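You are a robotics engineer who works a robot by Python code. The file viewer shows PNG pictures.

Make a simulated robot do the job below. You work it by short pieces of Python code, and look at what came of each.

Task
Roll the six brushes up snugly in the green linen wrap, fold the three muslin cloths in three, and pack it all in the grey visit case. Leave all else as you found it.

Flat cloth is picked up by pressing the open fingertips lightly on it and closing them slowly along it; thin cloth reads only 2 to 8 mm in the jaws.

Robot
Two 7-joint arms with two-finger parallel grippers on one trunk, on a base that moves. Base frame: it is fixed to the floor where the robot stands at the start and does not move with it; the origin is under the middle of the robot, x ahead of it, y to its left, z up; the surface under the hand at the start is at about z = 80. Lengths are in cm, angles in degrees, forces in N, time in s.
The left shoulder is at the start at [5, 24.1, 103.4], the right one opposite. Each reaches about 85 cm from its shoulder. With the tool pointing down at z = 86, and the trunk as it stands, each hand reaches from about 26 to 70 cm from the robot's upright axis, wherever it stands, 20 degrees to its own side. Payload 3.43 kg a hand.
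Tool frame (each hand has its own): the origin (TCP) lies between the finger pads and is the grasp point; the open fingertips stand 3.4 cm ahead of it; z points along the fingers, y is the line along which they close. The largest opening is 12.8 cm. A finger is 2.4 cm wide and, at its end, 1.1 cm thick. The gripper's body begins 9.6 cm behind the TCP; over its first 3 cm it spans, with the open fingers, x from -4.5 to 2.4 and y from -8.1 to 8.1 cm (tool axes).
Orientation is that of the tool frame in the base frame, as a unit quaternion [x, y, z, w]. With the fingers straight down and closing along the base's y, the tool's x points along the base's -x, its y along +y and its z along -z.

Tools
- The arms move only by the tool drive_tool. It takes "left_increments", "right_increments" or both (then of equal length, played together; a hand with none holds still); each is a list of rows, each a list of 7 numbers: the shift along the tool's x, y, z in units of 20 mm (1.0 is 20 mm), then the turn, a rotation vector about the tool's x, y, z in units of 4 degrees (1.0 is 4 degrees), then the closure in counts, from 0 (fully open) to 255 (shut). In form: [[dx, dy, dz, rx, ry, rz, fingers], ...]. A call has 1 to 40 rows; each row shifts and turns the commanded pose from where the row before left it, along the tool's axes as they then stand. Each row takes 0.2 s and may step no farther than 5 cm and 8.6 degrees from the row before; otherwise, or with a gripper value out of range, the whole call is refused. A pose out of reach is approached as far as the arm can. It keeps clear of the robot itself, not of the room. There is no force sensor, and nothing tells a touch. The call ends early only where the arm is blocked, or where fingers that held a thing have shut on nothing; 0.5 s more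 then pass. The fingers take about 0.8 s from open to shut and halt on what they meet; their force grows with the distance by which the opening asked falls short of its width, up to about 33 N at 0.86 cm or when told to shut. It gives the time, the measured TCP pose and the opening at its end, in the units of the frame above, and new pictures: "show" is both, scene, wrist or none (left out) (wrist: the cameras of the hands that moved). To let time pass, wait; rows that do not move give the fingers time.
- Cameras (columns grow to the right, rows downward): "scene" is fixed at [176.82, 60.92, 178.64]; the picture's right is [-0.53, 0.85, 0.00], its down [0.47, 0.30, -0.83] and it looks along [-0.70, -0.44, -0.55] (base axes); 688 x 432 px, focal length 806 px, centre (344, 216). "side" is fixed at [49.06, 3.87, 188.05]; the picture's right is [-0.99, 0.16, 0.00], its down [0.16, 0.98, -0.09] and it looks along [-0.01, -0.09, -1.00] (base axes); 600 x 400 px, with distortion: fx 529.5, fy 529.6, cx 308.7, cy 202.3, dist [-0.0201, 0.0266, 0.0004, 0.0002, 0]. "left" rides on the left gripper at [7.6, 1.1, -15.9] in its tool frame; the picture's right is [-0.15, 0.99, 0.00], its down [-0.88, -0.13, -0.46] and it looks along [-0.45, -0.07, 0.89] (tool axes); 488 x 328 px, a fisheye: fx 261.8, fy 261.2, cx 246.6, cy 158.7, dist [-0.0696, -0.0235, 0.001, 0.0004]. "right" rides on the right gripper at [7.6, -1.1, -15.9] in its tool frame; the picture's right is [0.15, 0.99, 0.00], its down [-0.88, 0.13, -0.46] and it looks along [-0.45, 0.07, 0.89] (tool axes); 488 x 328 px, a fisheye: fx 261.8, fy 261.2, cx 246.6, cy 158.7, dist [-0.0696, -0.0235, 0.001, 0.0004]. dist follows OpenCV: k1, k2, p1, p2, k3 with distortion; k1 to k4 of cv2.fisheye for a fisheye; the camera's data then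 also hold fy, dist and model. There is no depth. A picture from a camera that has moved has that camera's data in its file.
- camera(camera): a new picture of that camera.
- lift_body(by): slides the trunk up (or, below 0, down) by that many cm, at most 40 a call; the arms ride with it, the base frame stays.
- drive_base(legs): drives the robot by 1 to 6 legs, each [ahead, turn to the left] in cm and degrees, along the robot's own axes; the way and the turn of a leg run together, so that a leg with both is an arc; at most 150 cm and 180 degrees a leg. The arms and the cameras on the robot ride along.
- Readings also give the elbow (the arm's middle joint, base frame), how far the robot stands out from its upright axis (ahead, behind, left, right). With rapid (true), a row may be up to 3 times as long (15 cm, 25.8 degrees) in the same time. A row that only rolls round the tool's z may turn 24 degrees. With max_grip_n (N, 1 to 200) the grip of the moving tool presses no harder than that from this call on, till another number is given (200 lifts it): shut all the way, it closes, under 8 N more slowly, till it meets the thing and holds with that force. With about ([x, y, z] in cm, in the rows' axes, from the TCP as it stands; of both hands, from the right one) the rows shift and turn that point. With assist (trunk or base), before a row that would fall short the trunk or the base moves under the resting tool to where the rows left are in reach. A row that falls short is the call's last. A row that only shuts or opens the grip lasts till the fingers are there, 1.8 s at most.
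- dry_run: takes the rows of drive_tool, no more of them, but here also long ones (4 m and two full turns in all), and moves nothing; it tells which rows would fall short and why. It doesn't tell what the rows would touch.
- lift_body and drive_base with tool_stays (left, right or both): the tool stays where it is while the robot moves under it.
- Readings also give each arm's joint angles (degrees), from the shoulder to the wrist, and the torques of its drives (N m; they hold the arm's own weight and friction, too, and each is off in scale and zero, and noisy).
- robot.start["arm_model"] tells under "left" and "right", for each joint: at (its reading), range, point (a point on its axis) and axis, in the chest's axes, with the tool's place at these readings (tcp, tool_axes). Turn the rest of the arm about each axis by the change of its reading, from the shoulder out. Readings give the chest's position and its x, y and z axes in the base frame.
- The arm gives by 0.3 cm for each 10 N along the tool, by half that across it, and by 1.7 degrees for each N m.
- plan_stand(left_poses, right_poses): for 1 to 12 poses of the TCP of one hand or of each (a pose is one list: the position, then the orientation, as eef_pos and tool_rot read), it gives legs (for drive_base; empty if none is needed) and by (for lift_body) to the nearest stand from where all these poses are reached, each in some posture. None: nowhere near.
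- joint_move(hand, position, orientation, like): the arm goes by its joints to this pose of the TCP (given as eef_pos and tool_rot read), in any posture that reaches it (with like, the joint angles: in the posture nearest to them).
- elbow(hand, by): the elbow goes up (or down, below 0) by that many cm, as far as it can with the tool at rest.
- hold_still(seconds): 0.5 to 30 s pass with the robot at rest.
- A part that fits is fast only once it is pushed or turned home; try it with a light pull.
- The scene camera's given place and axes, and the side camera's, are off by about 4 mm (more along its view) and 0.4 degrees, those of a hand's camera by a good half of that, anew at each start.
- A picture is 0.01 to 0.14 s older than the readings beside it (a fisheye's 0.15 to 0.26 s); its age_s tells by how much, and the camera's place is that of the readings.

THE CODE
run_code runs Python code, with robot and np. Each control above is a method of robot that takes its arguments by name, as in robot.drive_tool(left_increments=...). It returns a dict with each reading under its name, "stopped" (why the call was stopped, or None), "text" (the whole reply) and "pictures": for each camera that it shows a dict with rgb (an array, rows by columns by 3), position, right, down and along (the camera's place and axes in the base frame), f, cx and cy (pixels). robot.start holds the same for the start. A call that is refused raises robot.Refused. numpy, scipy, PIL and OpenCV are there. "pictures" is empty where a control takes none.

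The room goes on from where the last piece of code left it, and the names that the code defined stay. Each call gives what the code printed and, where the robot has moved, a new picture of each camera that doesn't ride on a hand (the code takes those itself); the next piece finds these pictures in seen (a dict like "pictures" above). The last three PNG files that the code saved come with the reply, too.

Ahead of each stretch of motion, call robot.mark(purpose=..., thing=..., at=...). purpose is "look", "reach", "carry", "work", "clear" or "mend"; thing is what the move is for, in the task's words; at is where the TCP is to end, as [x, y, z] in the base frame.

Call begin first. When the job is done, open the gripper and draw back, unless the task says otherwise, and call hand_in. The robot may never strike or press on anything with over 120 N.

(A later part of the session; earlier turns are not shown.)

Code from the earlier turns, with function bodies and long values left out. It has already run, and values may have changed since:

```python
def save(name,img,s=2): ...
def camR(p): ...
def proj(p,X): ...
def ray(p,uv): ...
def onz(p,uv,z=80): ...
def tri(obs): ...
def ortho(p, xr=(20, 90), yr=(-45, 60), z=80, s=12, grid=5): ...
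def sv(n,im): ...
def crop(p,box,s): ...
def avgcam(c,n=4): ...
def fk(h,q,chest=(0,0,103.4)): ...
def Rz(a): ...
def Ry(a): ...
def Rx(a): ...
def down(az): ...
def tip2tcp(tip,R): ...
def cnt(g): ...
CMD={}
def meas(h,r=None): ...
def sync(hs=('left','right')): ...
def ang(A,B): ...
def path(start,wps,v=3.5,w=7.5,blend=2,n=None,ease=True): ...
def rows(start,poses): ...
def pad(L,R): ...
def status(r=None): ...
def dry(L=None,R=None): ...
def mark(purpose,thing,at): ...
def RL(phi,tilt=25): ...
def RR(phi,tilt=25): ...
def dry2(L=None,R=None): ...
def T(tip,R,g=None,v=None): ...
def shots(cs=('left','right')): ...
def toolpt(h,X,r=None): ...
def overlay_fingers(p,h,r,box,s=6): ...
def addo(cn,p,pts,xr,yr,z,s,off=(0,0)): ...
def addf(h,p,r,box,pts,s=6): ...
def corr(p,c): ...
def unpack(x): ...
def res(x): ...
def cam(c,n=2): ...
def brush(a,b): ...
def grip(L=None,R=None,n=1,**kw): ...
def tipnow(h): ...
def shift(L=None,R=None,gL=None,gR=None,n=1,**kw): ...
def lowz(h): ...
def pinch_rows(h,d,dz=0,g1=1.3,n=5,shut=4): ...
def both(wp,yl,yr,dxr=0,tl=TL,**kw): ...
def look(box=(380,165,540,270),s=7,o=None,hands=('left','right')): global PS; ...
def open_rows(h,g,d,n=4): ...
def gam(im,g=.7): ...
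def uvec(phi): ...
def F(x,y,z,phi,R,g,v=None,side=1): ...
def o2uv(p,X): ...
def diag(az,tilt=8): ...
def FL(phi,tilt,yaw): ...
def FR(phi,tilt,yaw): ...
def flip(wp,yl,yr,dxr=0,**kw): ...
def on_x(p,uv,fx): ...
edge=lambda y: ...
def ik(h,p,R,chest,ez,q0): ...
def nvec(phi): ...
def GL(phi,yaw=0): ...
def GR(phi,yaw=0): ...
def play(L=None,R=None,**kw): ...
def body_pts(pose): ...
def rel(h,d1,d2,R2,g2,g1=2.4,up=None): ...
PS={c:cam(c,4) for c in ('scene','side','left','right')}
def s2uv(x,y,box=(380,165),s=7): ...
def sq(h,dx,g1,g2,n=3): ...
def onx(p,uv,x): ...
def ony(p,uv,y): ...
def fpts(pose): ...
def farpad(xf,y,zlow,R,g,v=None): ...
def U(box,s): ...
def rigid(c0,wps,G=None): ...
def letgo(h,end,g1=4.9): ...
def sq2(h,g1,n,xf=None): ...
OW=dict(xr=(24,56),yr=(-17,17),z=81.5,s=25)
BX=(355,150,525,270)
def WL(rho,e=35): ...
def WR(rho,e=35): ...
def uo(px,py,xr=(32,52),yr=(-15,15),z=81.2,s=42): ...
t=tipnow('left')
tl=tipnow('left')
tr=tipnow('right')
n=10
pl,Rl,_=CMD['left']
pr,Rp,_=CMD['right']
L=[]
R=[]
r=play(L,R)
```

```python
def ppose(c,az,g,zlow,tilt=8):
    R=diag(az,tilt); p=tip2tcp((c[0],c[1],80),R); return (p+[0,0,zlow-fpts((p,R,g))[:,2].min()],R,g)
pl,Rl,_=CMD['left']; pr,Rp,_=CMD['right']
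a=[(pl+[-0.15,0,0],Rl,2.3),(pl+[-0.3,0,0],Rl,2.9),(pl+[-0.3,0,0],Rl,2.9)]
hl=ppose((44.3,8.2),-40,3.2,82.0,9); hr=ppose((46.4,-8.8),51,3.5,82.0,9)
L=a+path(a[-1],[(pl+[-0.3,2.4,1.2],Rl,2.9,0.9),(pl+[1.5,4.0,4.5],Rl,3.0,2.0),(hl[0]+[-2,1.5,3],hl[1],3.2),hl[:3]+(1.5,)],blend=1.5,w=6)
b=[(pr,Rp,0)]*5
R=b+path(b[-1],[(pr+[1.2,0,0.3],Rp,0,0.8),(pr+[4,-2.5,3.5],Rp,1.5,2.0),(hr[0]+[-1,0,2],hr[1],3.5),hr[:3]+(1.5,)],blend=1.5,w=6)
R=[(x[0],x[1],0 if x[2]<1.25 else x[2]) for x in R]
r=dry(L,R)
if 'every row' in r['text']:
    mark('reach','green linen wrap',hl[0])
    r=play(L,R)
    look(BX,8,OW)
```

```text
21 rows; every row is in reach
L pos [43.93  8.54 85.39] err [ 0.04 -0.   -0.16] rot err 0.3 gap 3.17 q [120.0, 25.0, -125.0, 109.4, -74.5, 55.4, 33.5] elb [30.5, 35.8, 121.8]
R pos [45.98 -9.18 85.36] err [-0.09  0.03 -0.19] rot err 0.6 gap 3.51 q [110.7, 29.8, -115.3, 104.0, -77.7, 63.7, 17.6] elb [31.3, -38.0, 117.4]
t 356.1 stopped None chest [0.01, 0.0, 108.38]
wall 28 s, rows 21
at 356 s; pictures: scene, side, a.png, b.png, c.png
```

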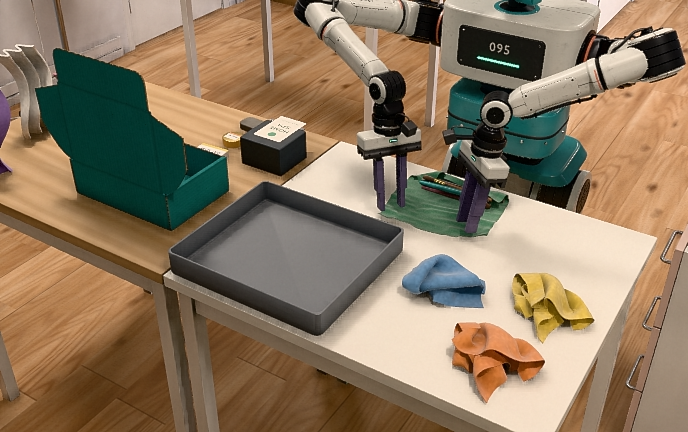

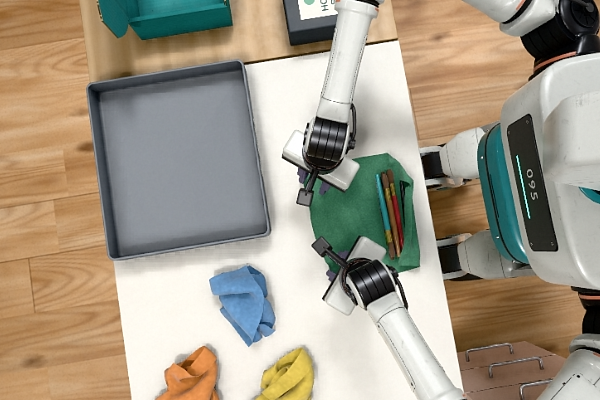

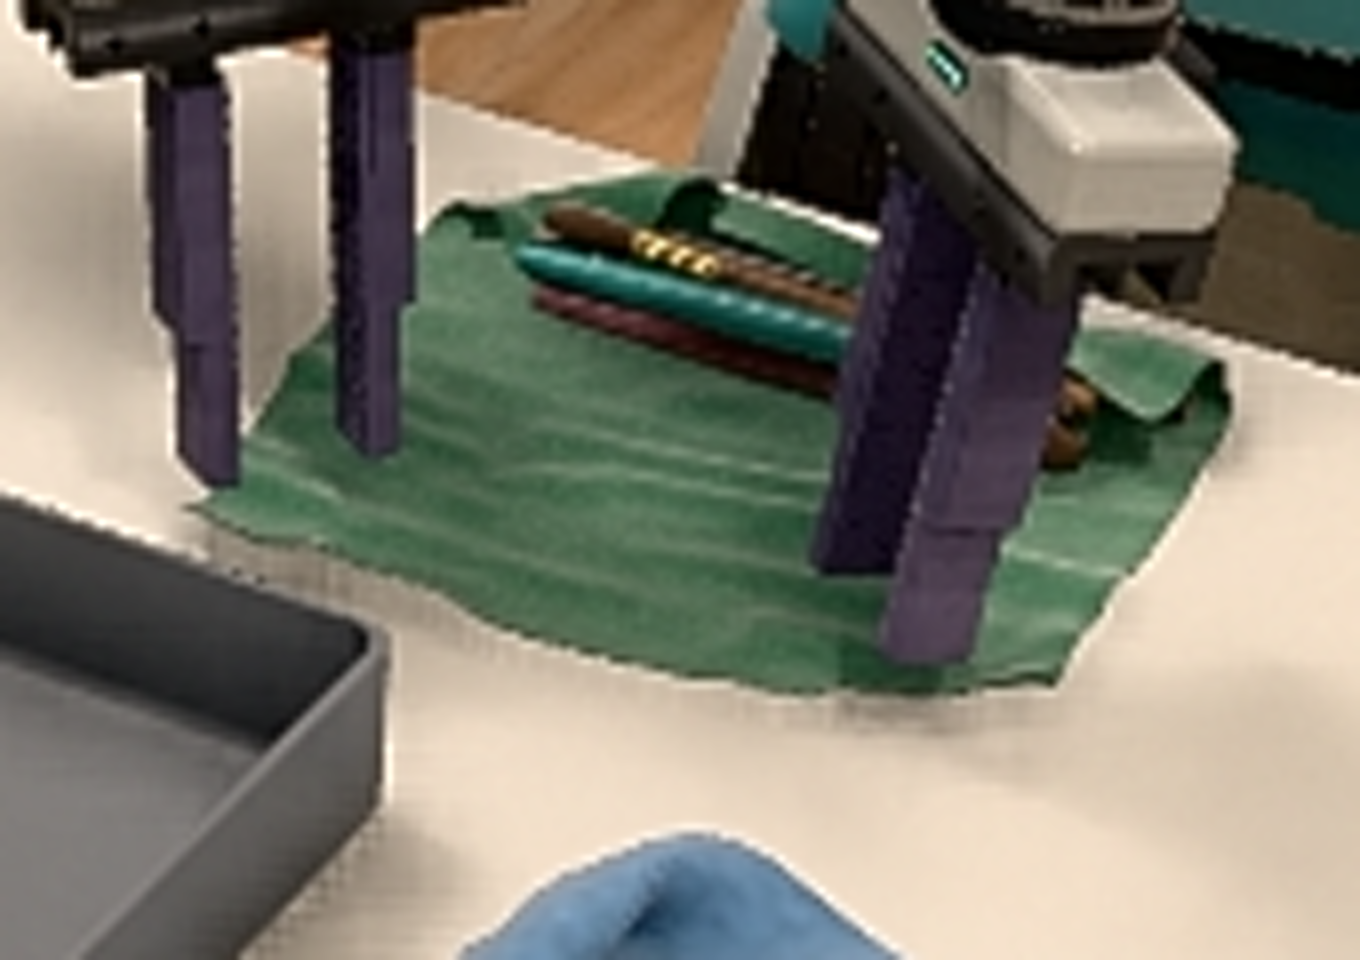

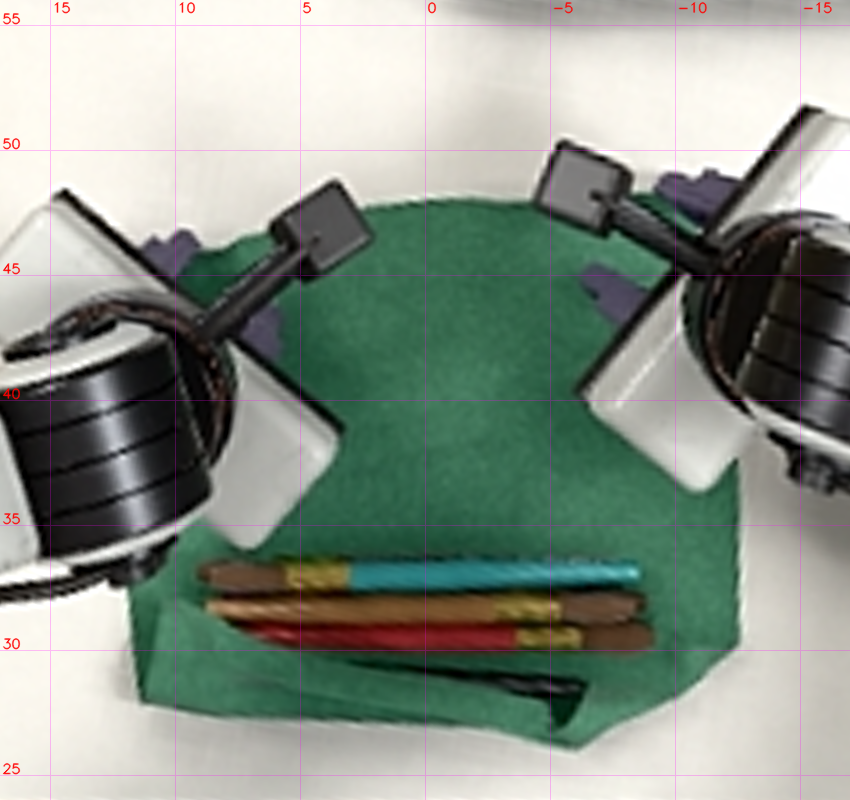

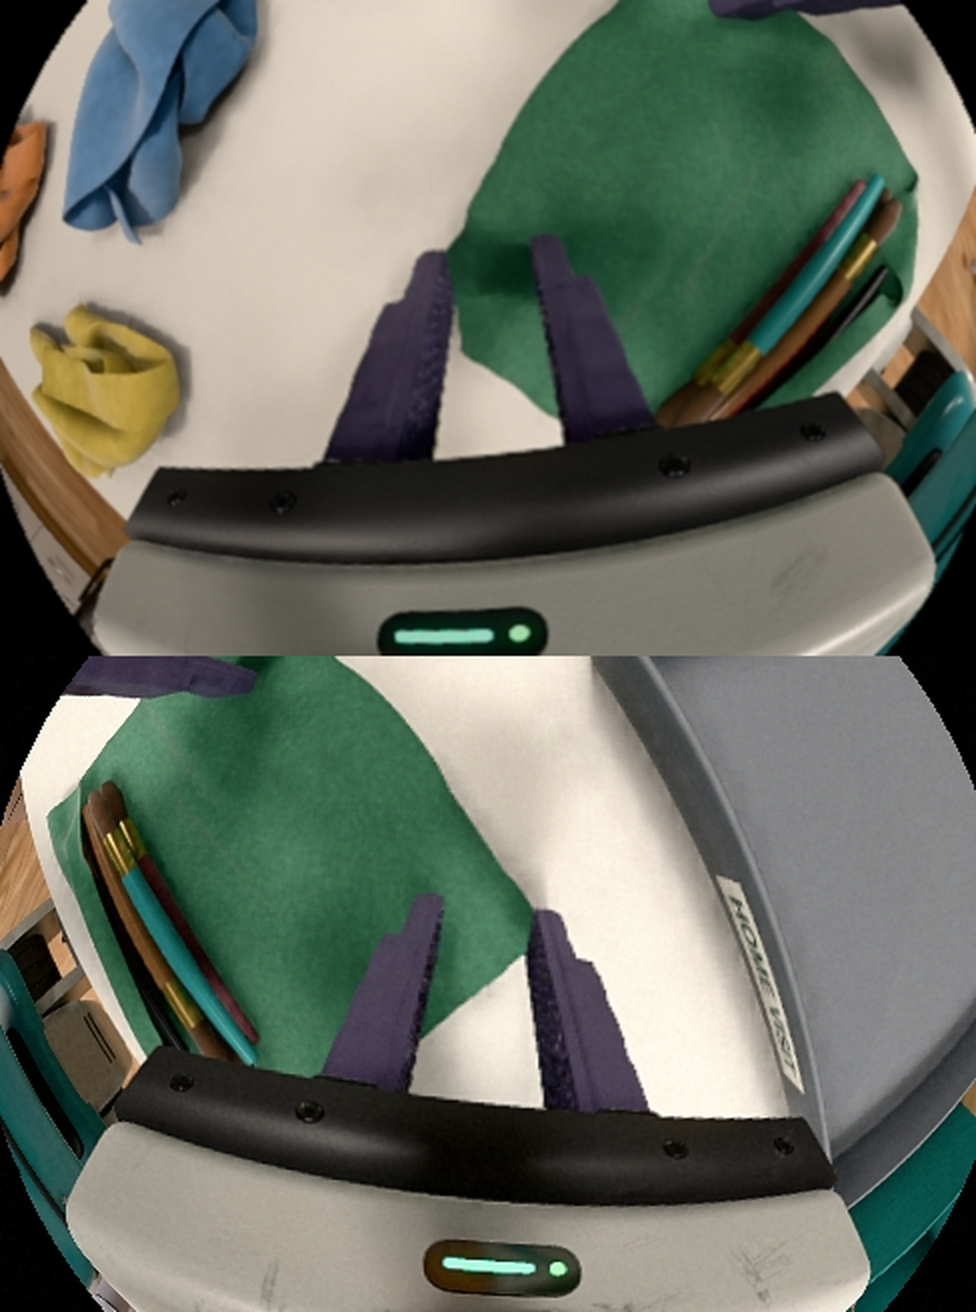

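```python
sv('a.png',gam(ortho(PS['side'],xr=(23,39),yr=(-14,14),z=81.0,s=48,grid=2),.75))
sv('b.png',gam(crop(PS['scene'],(405,165,515,215),12),.75))
sv('c.png',np.hstack([gam(crop(PS['left'],(320,70,480,230),4),.7),gam(crop(PS['right'],(10,55,170,215),4),.7)]))
```

```text
at 356 s; pictures: a.png, b.png, c.png
```

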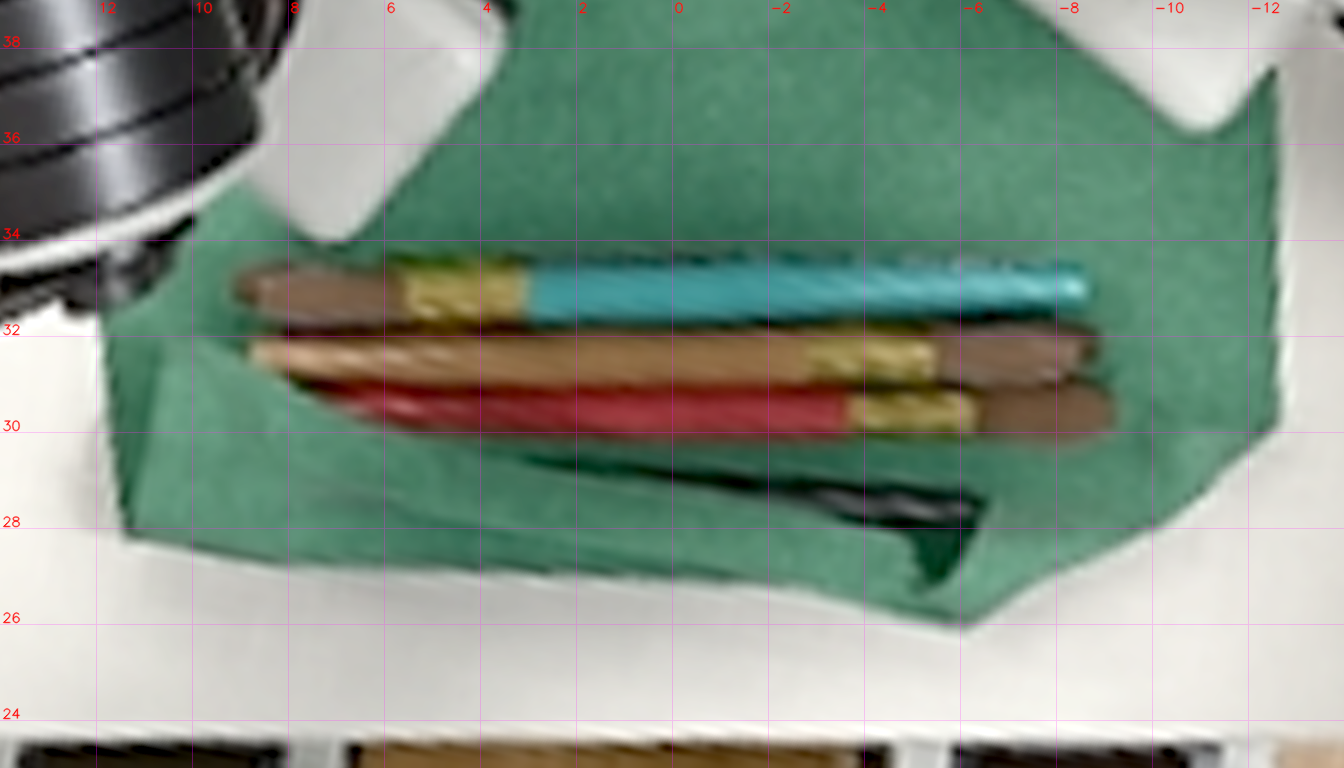

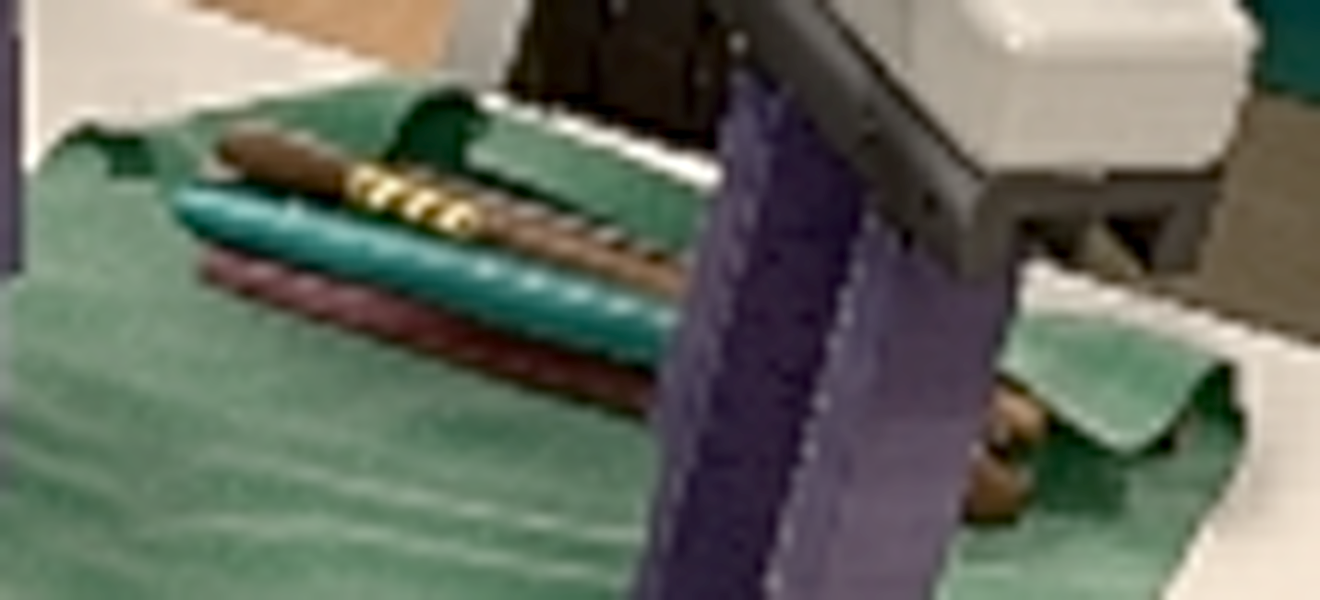

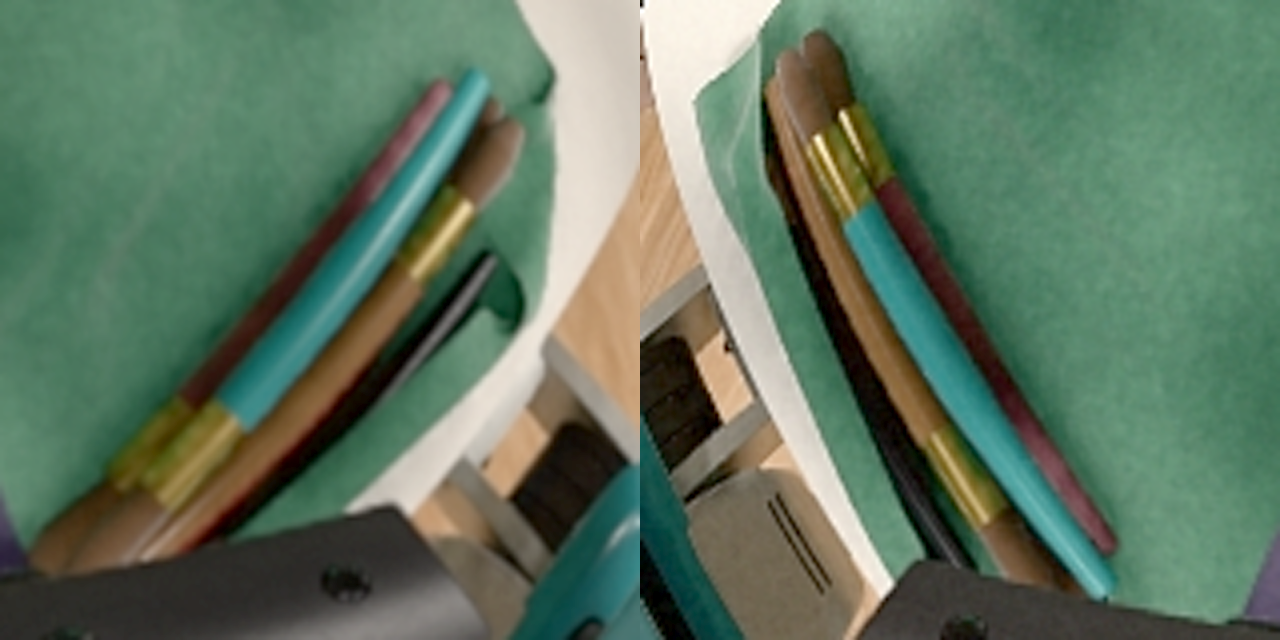

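```python
Rg=Rz(-3)@FL(0,10,0)
pg=farpad(30.75,10.6,80.42,Rg,2.9)
L=path(CMD['left'],[(CMD['left'][0]+[-3,1.5,4],None,3.0),(pg[0]+[1.0,0.8,5.2],Rg,2.9),(pg[0]+[0,0.3,3.0],Rg,2.9,1.8),pg[:3]+(1.1,)],blend=1.5,w=6.5)
Rh=FR(0,14,-20)
R=path(CMD['right'],[(CMD['right'][0]+[-3,-1,3.5],None,3.5),T((29.5,-11.0,85.5),Rh,3.5)],blend=1.5,w=6.5)
r=dry(L,R)
if 'every row' in r['text']:
    mark('mend','black brush',pg[0])
    r=play(L,R); print(lowz('left'))
    look(BX,8,OW)
```

```text
16 rows; every row is in reach
L pos [29.28 11.16 83.94] err [-0.05 -0.03 -0.04] rot err 0.3 gap 2.88 q [119.9, 38.8, -123.6, 137.0, -82.8, 54.7, -3.3] elb [27.4, 42.2, 120.0]
R pos [ 29.49 -11.83  88.83] err [-0.01 -0.01  0.03] rot err 0.5 gap 3.51 q [115.9, 50.1, -109.2, 137.6, -75.6, 65.0, -27.3] elb [24.5, -46.7, 117.1]
t 359.6 stopped None chest [-0.0, 0.0, 108.38]
wall 7 s, rows 16
[np.float64(80.38), np.float64(80.39)]
at 360 s; pictures: scene, side, a.png, b.png, c.png
```

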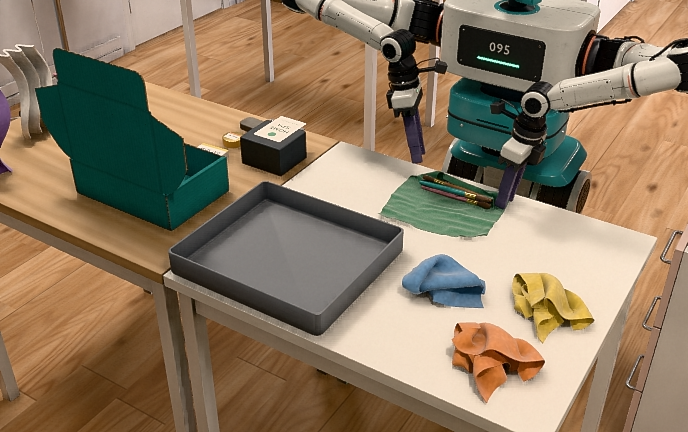

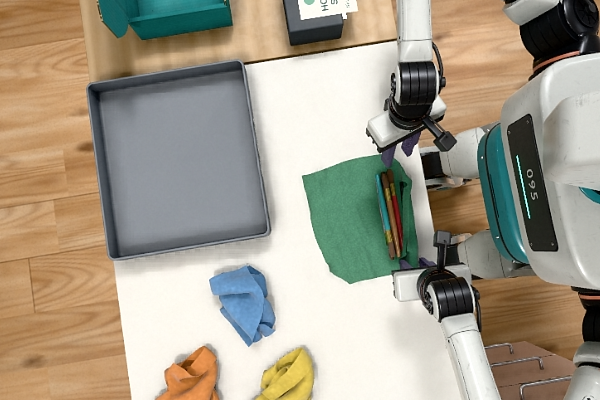

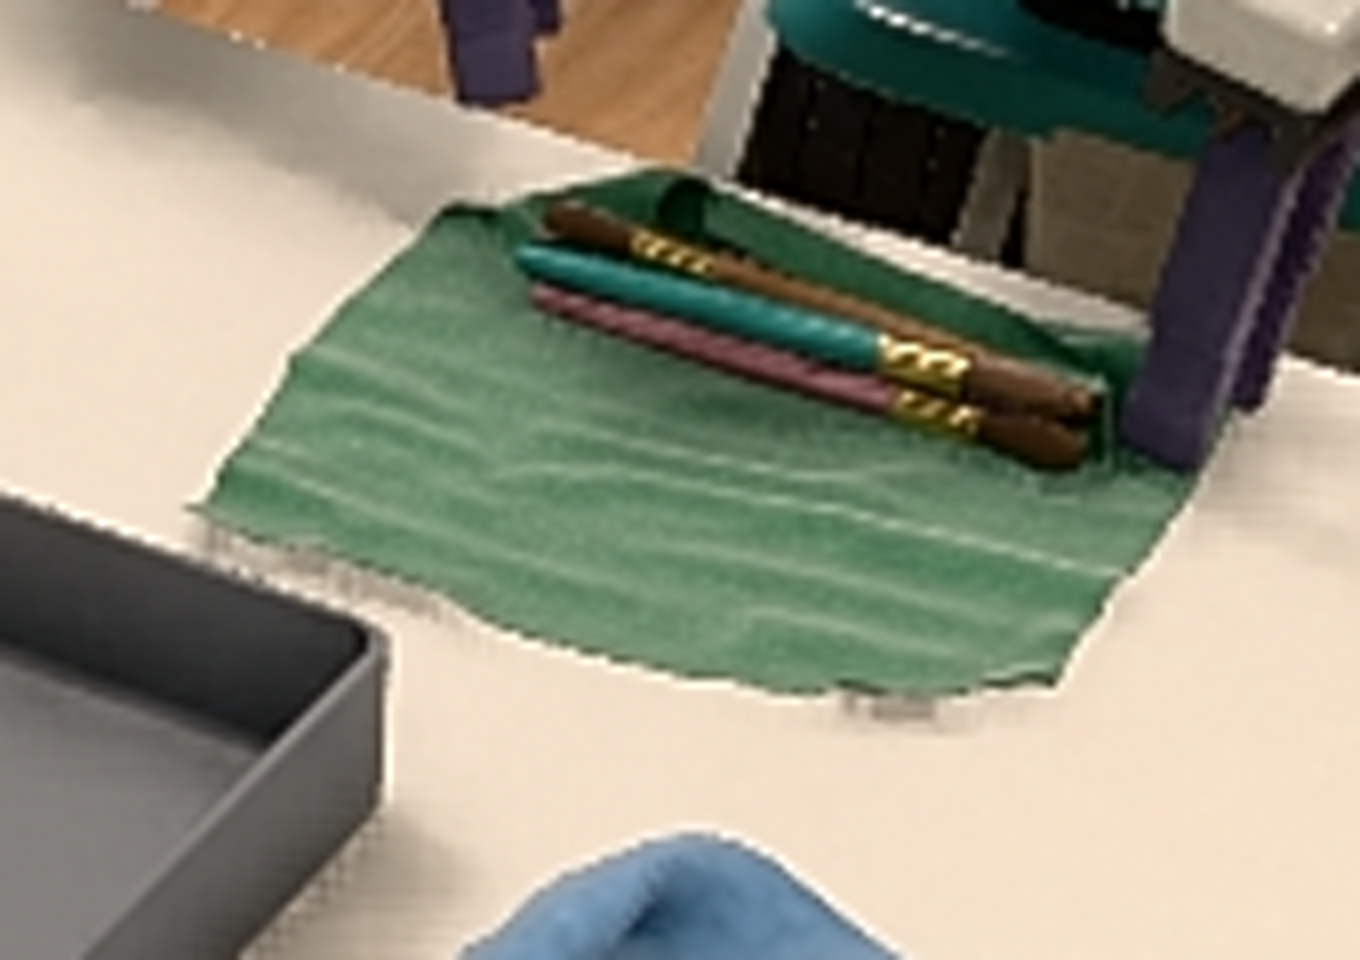

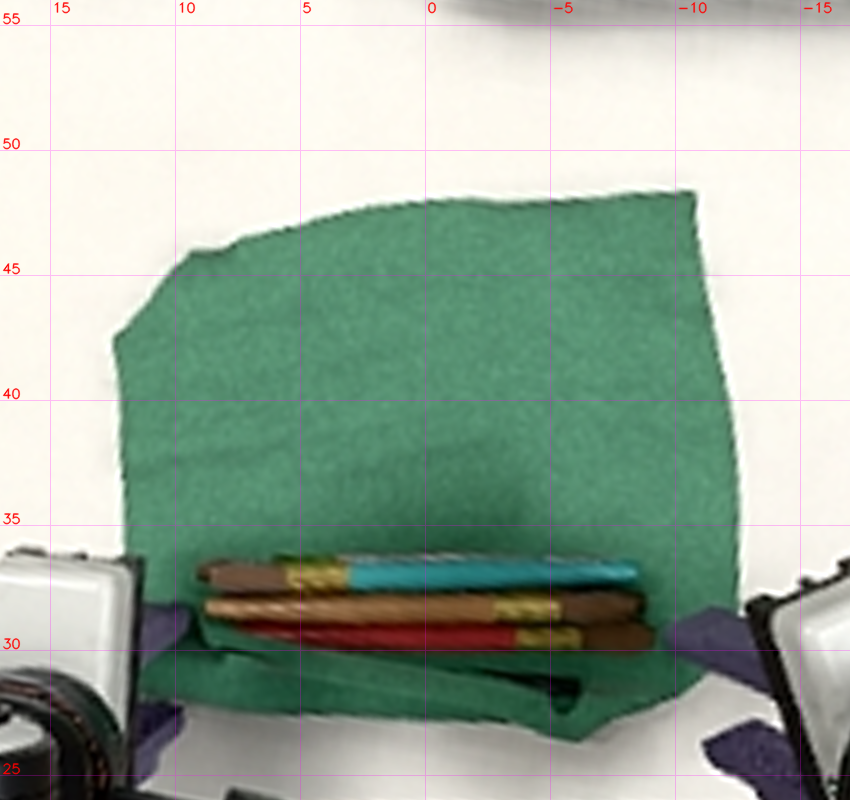

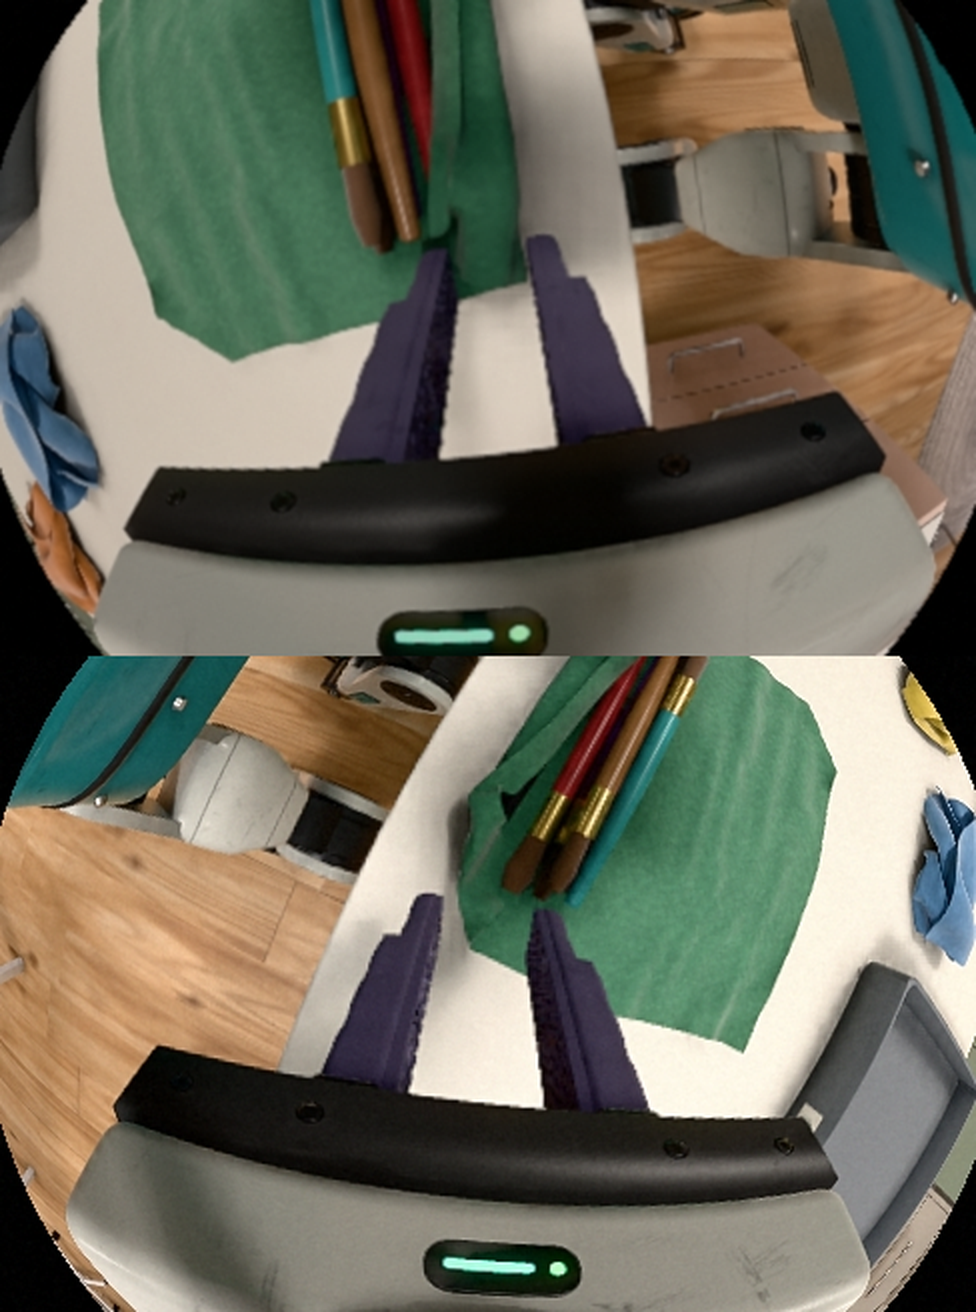

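```python
p,Rm,g=CMD['left']
mark('mend','black brush',p)
r=play([(p,Rm,2.3),(p,Rm,1.7),(p,Rm,0),(p,Rm,0),(p,Rm,0)]); print(r['left_finger_gap'])
look(BX,8,OW)
sv('a.png',gam(crop(PS['right'],(205,30,335,175),7),.8))
sv('b.png',gam(ortho(PS['side'],xr=(23,39),yr=(-14,14),z=81.0,s=48,grid=2),.75))
sv('c.png',gam(crop(PS['scene'],(400,160,515,215),12),.75))
```

```text
L pos [29.3  11.15 83.97] err [-0.03 -0.04 -0.01] rot err 0.3 gap 1.26 q [119.9, 38.9, -123.5, 137.0, -82.8, 54.7, -3.4] elb [27.4, 42.3, 120.0]
R pos [ 29.5  -11.83  88.84] err [-0.   -0.01  0.04] rot err 0.5 gap 3.51 q [115.9, 50.1, -109.2, 137.6, -75.6, 65.0, -27.3] elb [24.5, -46.7, 117.1]
t 361.8 stopped None chest [-0.0, 0.0, 108.38]
wall 18 s, rows 5
1.26
at 362 s; pictures: scene, side, a.png, b.png, c.png
```

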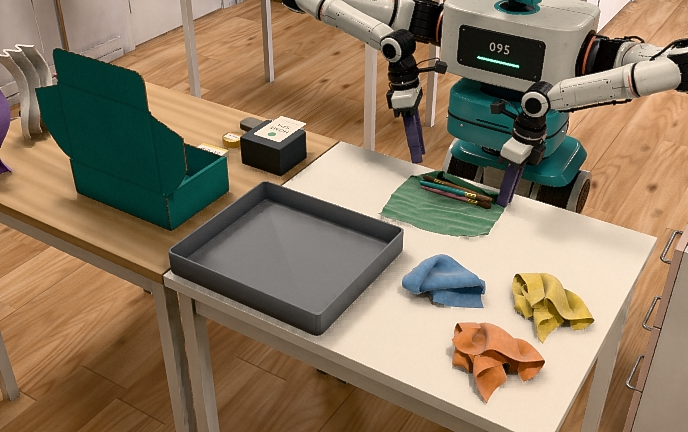

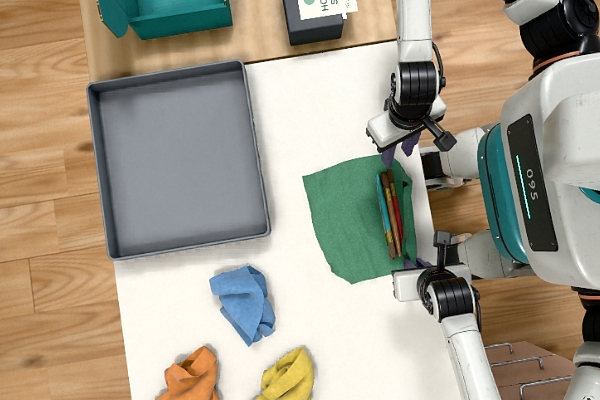

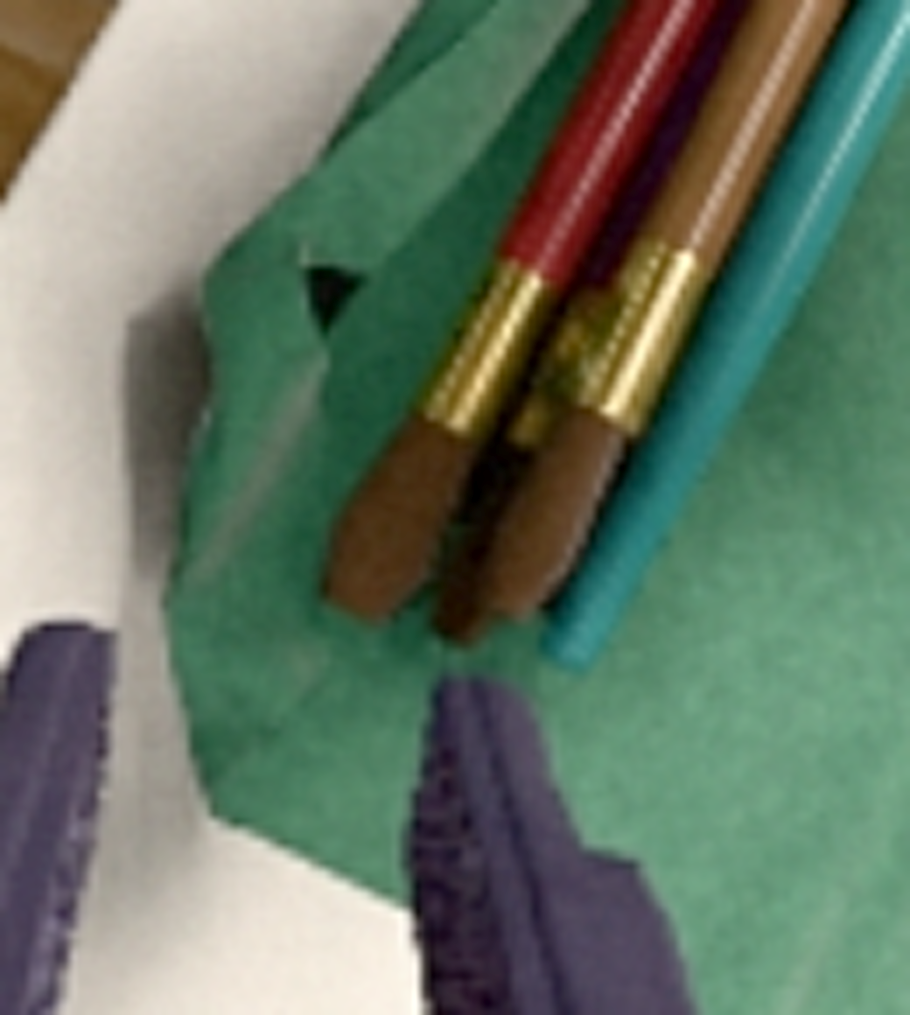

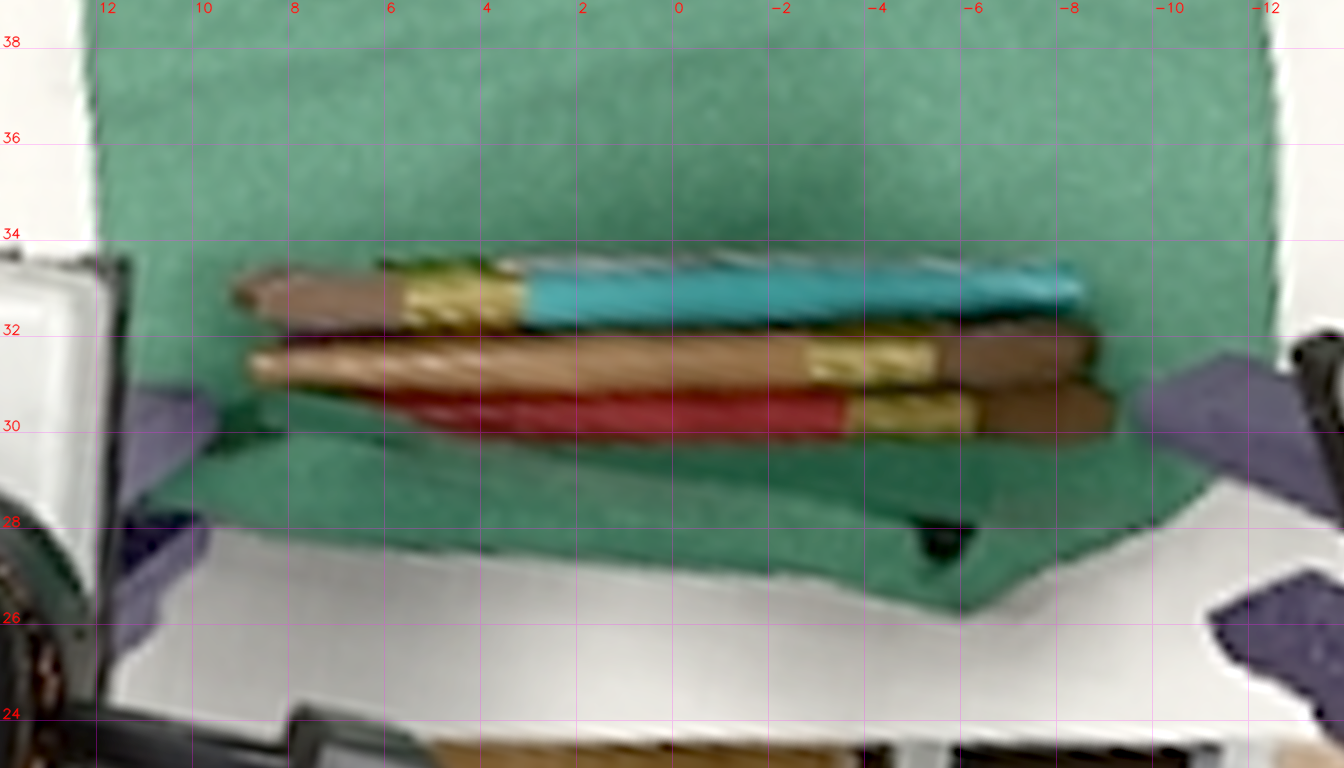

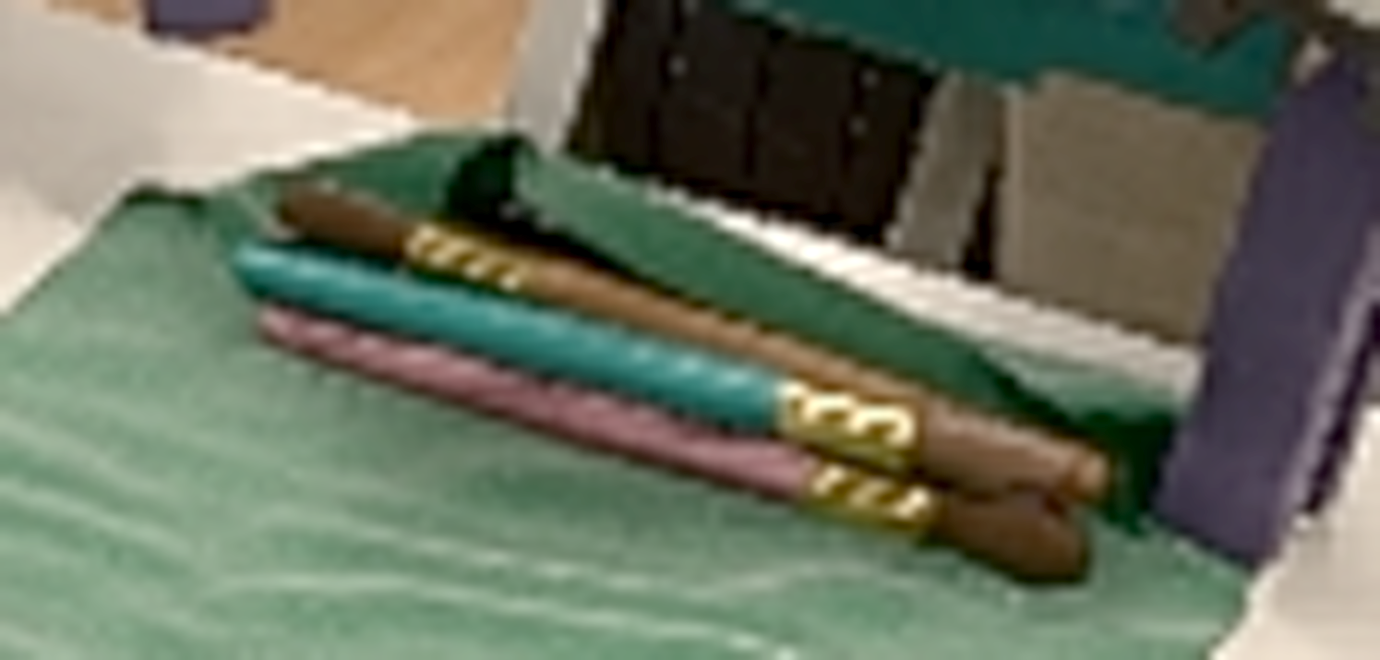

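```python
t=tipnow('left'); p,Rm,g=CMD['left']; print(t)
R2=Rz(5.3)@Rm
L=path(CMD['left'],[T(t+[-0.1,0,1.9],Rz(0.5)@Rm,0,0.7),T(t+[0.9,0,2.15],R2,0,0.5)],blend=1.2,w=1.5)
mark('mend','black brush',L[-1][0])
r=dry(L)
if 'every row' in r['text']:
    r=play(L); print(r['left_finger_gap'])
    look(BX,8,OW)
    sv('a.png',np.hstack([gam(crop(PS['right'],(205,0,365,175),4),.8),gam(crop(PS['left'],(130,0,290,175),4),.8)]))
    sv('b.png',gam(ortho(PS['side'],xr=(23,39),yr=(-14,14),z=82.5,s=48,grid=2),.75))
    sv('c.png',gam(crop(PS['scene'],(400,160,515,215),12),.75))
```

```text
[29.3        10.6        80.62837781]
8 rows; every row is in reach
L pos [30.2  11.12 86.04] err [ 0.02 -0.07 -0.09] rot err 0.3 gap 1.28 q [122.2, 39.9, -121.2, 135.8, -78.2, 57.0, -1.0] elb [26.6, 42.7, 120.8]
R pos [ 29.5  -11.83  88.84] err [-0.   -0.01  0.04] rot err 0.5 gap 3.51 q [115.9, 50.1, -109.2, 137.6, -75.6, 65.0, -27.3] elb [24.5, -46.7, 117.1]
t 363.7 stopped None chest [0.01, 0.01, 108.38]
wall 18 s, rows 8
1.28
at 364 s; pictures: scene, side, a.png, b.png, c.png
```

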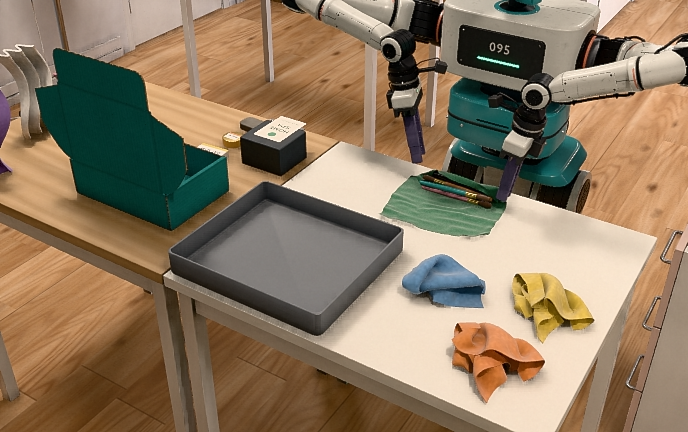

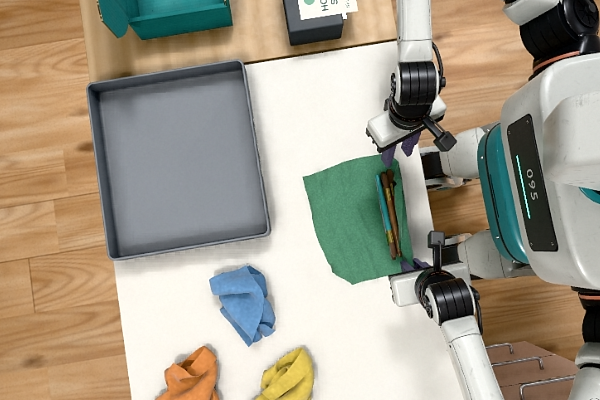

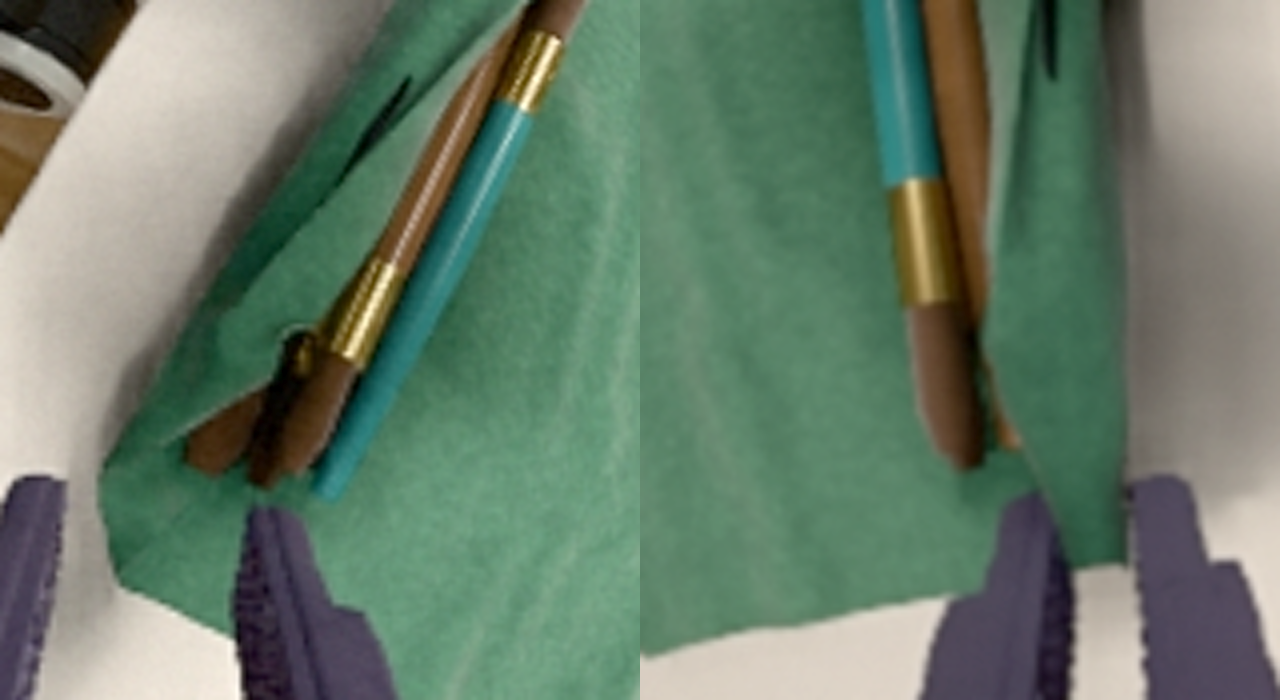

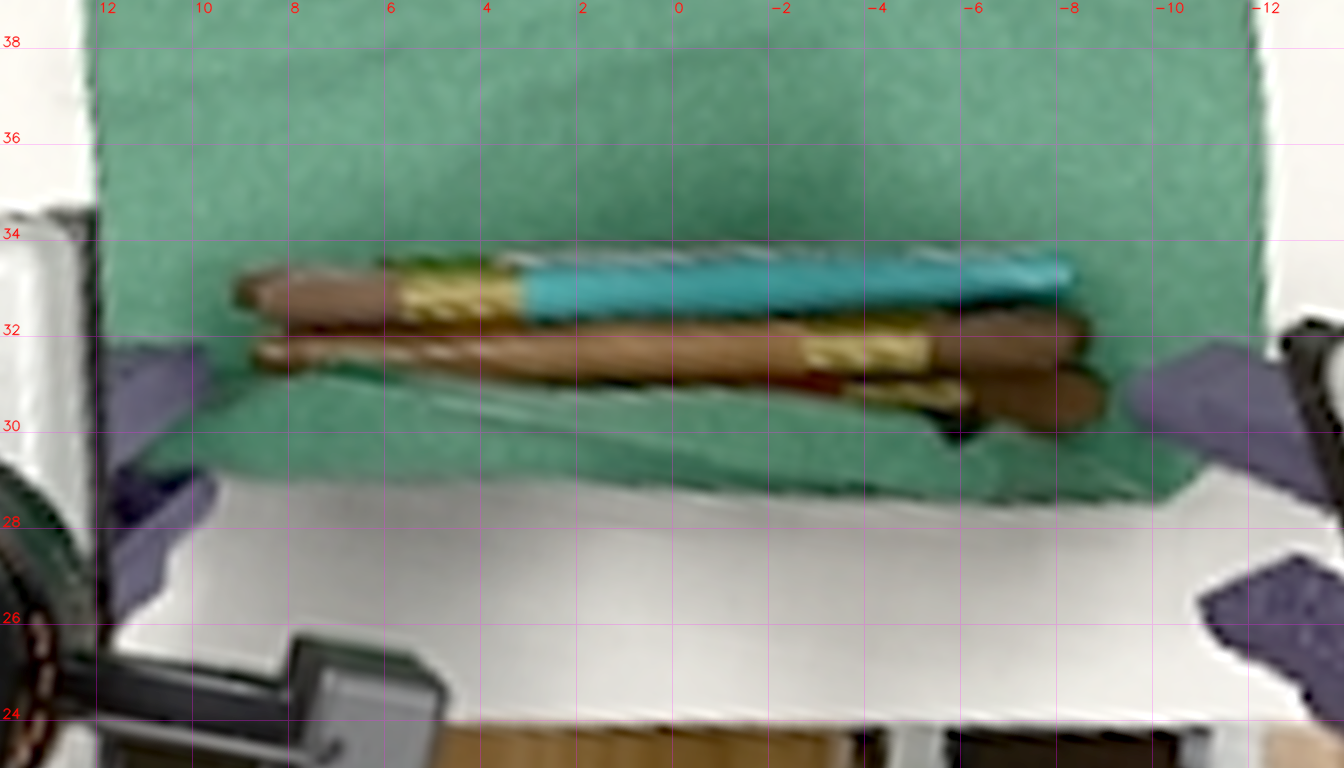

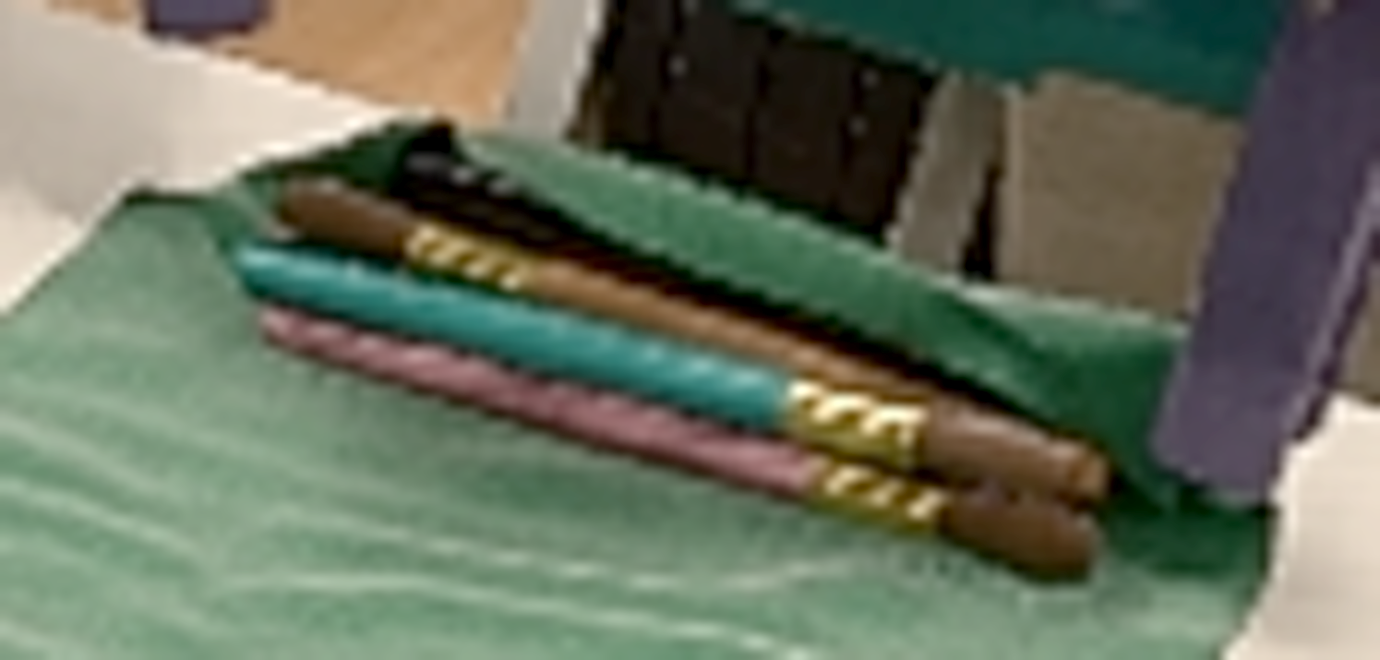

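```python
us=U((400,160,515,215),12); ur=U((205,0,365,175),4); ul=U((130,0,290,175),4)
S,Sd,Lc,Rc=PS['scene'],PS['side'],PS['left'],PS['right']
uo2=lambda px,py:proj(Sd,np.array([39-py/48,14-px/48,82.5]))
print('streak end',tri([(Rc,ur(408,78)),(Lc,ul(412,76))]))
print('black end on y=-6.4',ony(S,us(392,172),-6.4), 'mid',ony(S,us(560,222),-2.3))
for k,v in {'brown fer/hair':[(S,us(412,245)),(Sd,uo2(930,347)),(Rc,ur(345,360))],'brown tip':[(S,us(1095,468)),(Sd,uo2(255,357)),(Lc,ul(368,440))],
 'teal tip':[(S,us(243,268)),(Sd,uo2(1072,277)),(Rc,ur(326,492))],'teal fer/handle':[(S,us(788,405)),(Sd,uo2(521,292)),(Rc,ur(520,108)),(Lc,ul(275,183))],
 'red head tip':[(Sd,uo2(1103,402)),(Rc,ur(205,468))],'red fer/hair':[(Sd,uo2(972,398)),(Rc,ur(290,372))],
 'opening top':[(S,us(440,122)),(Sd,uo2(962,445)),(Rc,ur(285,330))],'maroon tip':[(S,us(265,322)),(Sd,uo2(1050,255))]}.items():
    X,e=tri(v); print(k,X.round(2),e)
```

```text
streak end (array([30.03750299,  1.55067319, 83.6856695 ]), [0.12, 0.12])
black end on y=-6.4 [31.02256418 -6.4        83.56265557] mid [32.23678005 -2.3        84.37783999]
brown fer/hair [31.9  -5.39 82.73] [0.08, 0.1, 0.05]
brown tip [31.75  8.63 82.39] [0.06, 0.21, 0.18]
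teal tip [33.22 -8.37 81.93] [0.03, 0.08, 0.06]
teal fer/handle [33.04  3.11 82.6 ] [0.14, 0.12, 0.08, 0.07]
red head tip [30.44 -9.17 81.33] [0.05, 0.05]
red fer/hair [30.83 -6.25 83.04] [0.06, 0.06]
opening top [30.08 -5.81 84.41] [0.09, 0.05, 0.13]
maroon tip [33.4  -7.91 80.94] [0.15, 0.15]
at 364 s; pictures: none, as the robot has not moved
```

```python
p,Rm,g=CMD['left']
L=[(p+np.array([0.1,0,-0.68])*f,Rm,0) for f in(.3,.6,.85,1)]
Rc_=Rz(0.7)@FR(0,18,0)
pg=farpad(34.6,-2.8,80.45,Rc_,6.3)
R=path(CMD['right'],[(pg[0]+[0,-2.0,5.2],Rc_,6.3,2.2),(pg[0]+[0,-0.8,3.0],Rc_,6.3,1.5),pg[:3]+(1.2,)],blend=1.5,w=5)
q=pg[0]
R+=[(q+[0.1,0,0],Rc_,5.6),(q+[0.2,0,0],Rc_,4.9),(q+[0.3,0,0],Rc_,4.4),(q+[0.33,0,0],Rc_,4.0),(q+[0.33,0,0],Rc_,3.6),(q+[0.33,0,0],Rc_,3.6)]
r=dry(L,R)
if 'every row' in r['text']:
    mark('mend','six brushes',R[-1][0])
    r=play(L,R); print(r['left_finger_gap'],r['right_finger_gap'])
    look(BX,8,OW)
```

```text
16 rows; every row is in reach
L pos [30.3  11.16 85.41] err [ 0.02 -0.03 -0.04] rot err 0.3 gap 1.26 q [121.4, 39.7, -121.8, 135.7, -79.6, 56.4, -0.6] elb [26.8, 42.6, 120.5]
R pos [31.69 -3.88 84.  ] err [-0.1  -0.03 -0.05] rot err 0.7 gap 3.78 q [108.3, 33.3, -112.7, 128.6, -84.9, 53.1, 0.6] elb [30.8, -39.6, 116.1]
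t 367.7 stopped None chest [-0.0, -0.01, 108.36]
wall 48 s, rows 16
1.26 3.78
at 368 s; pictures: scene, side, a.png, b.png, c.png
```

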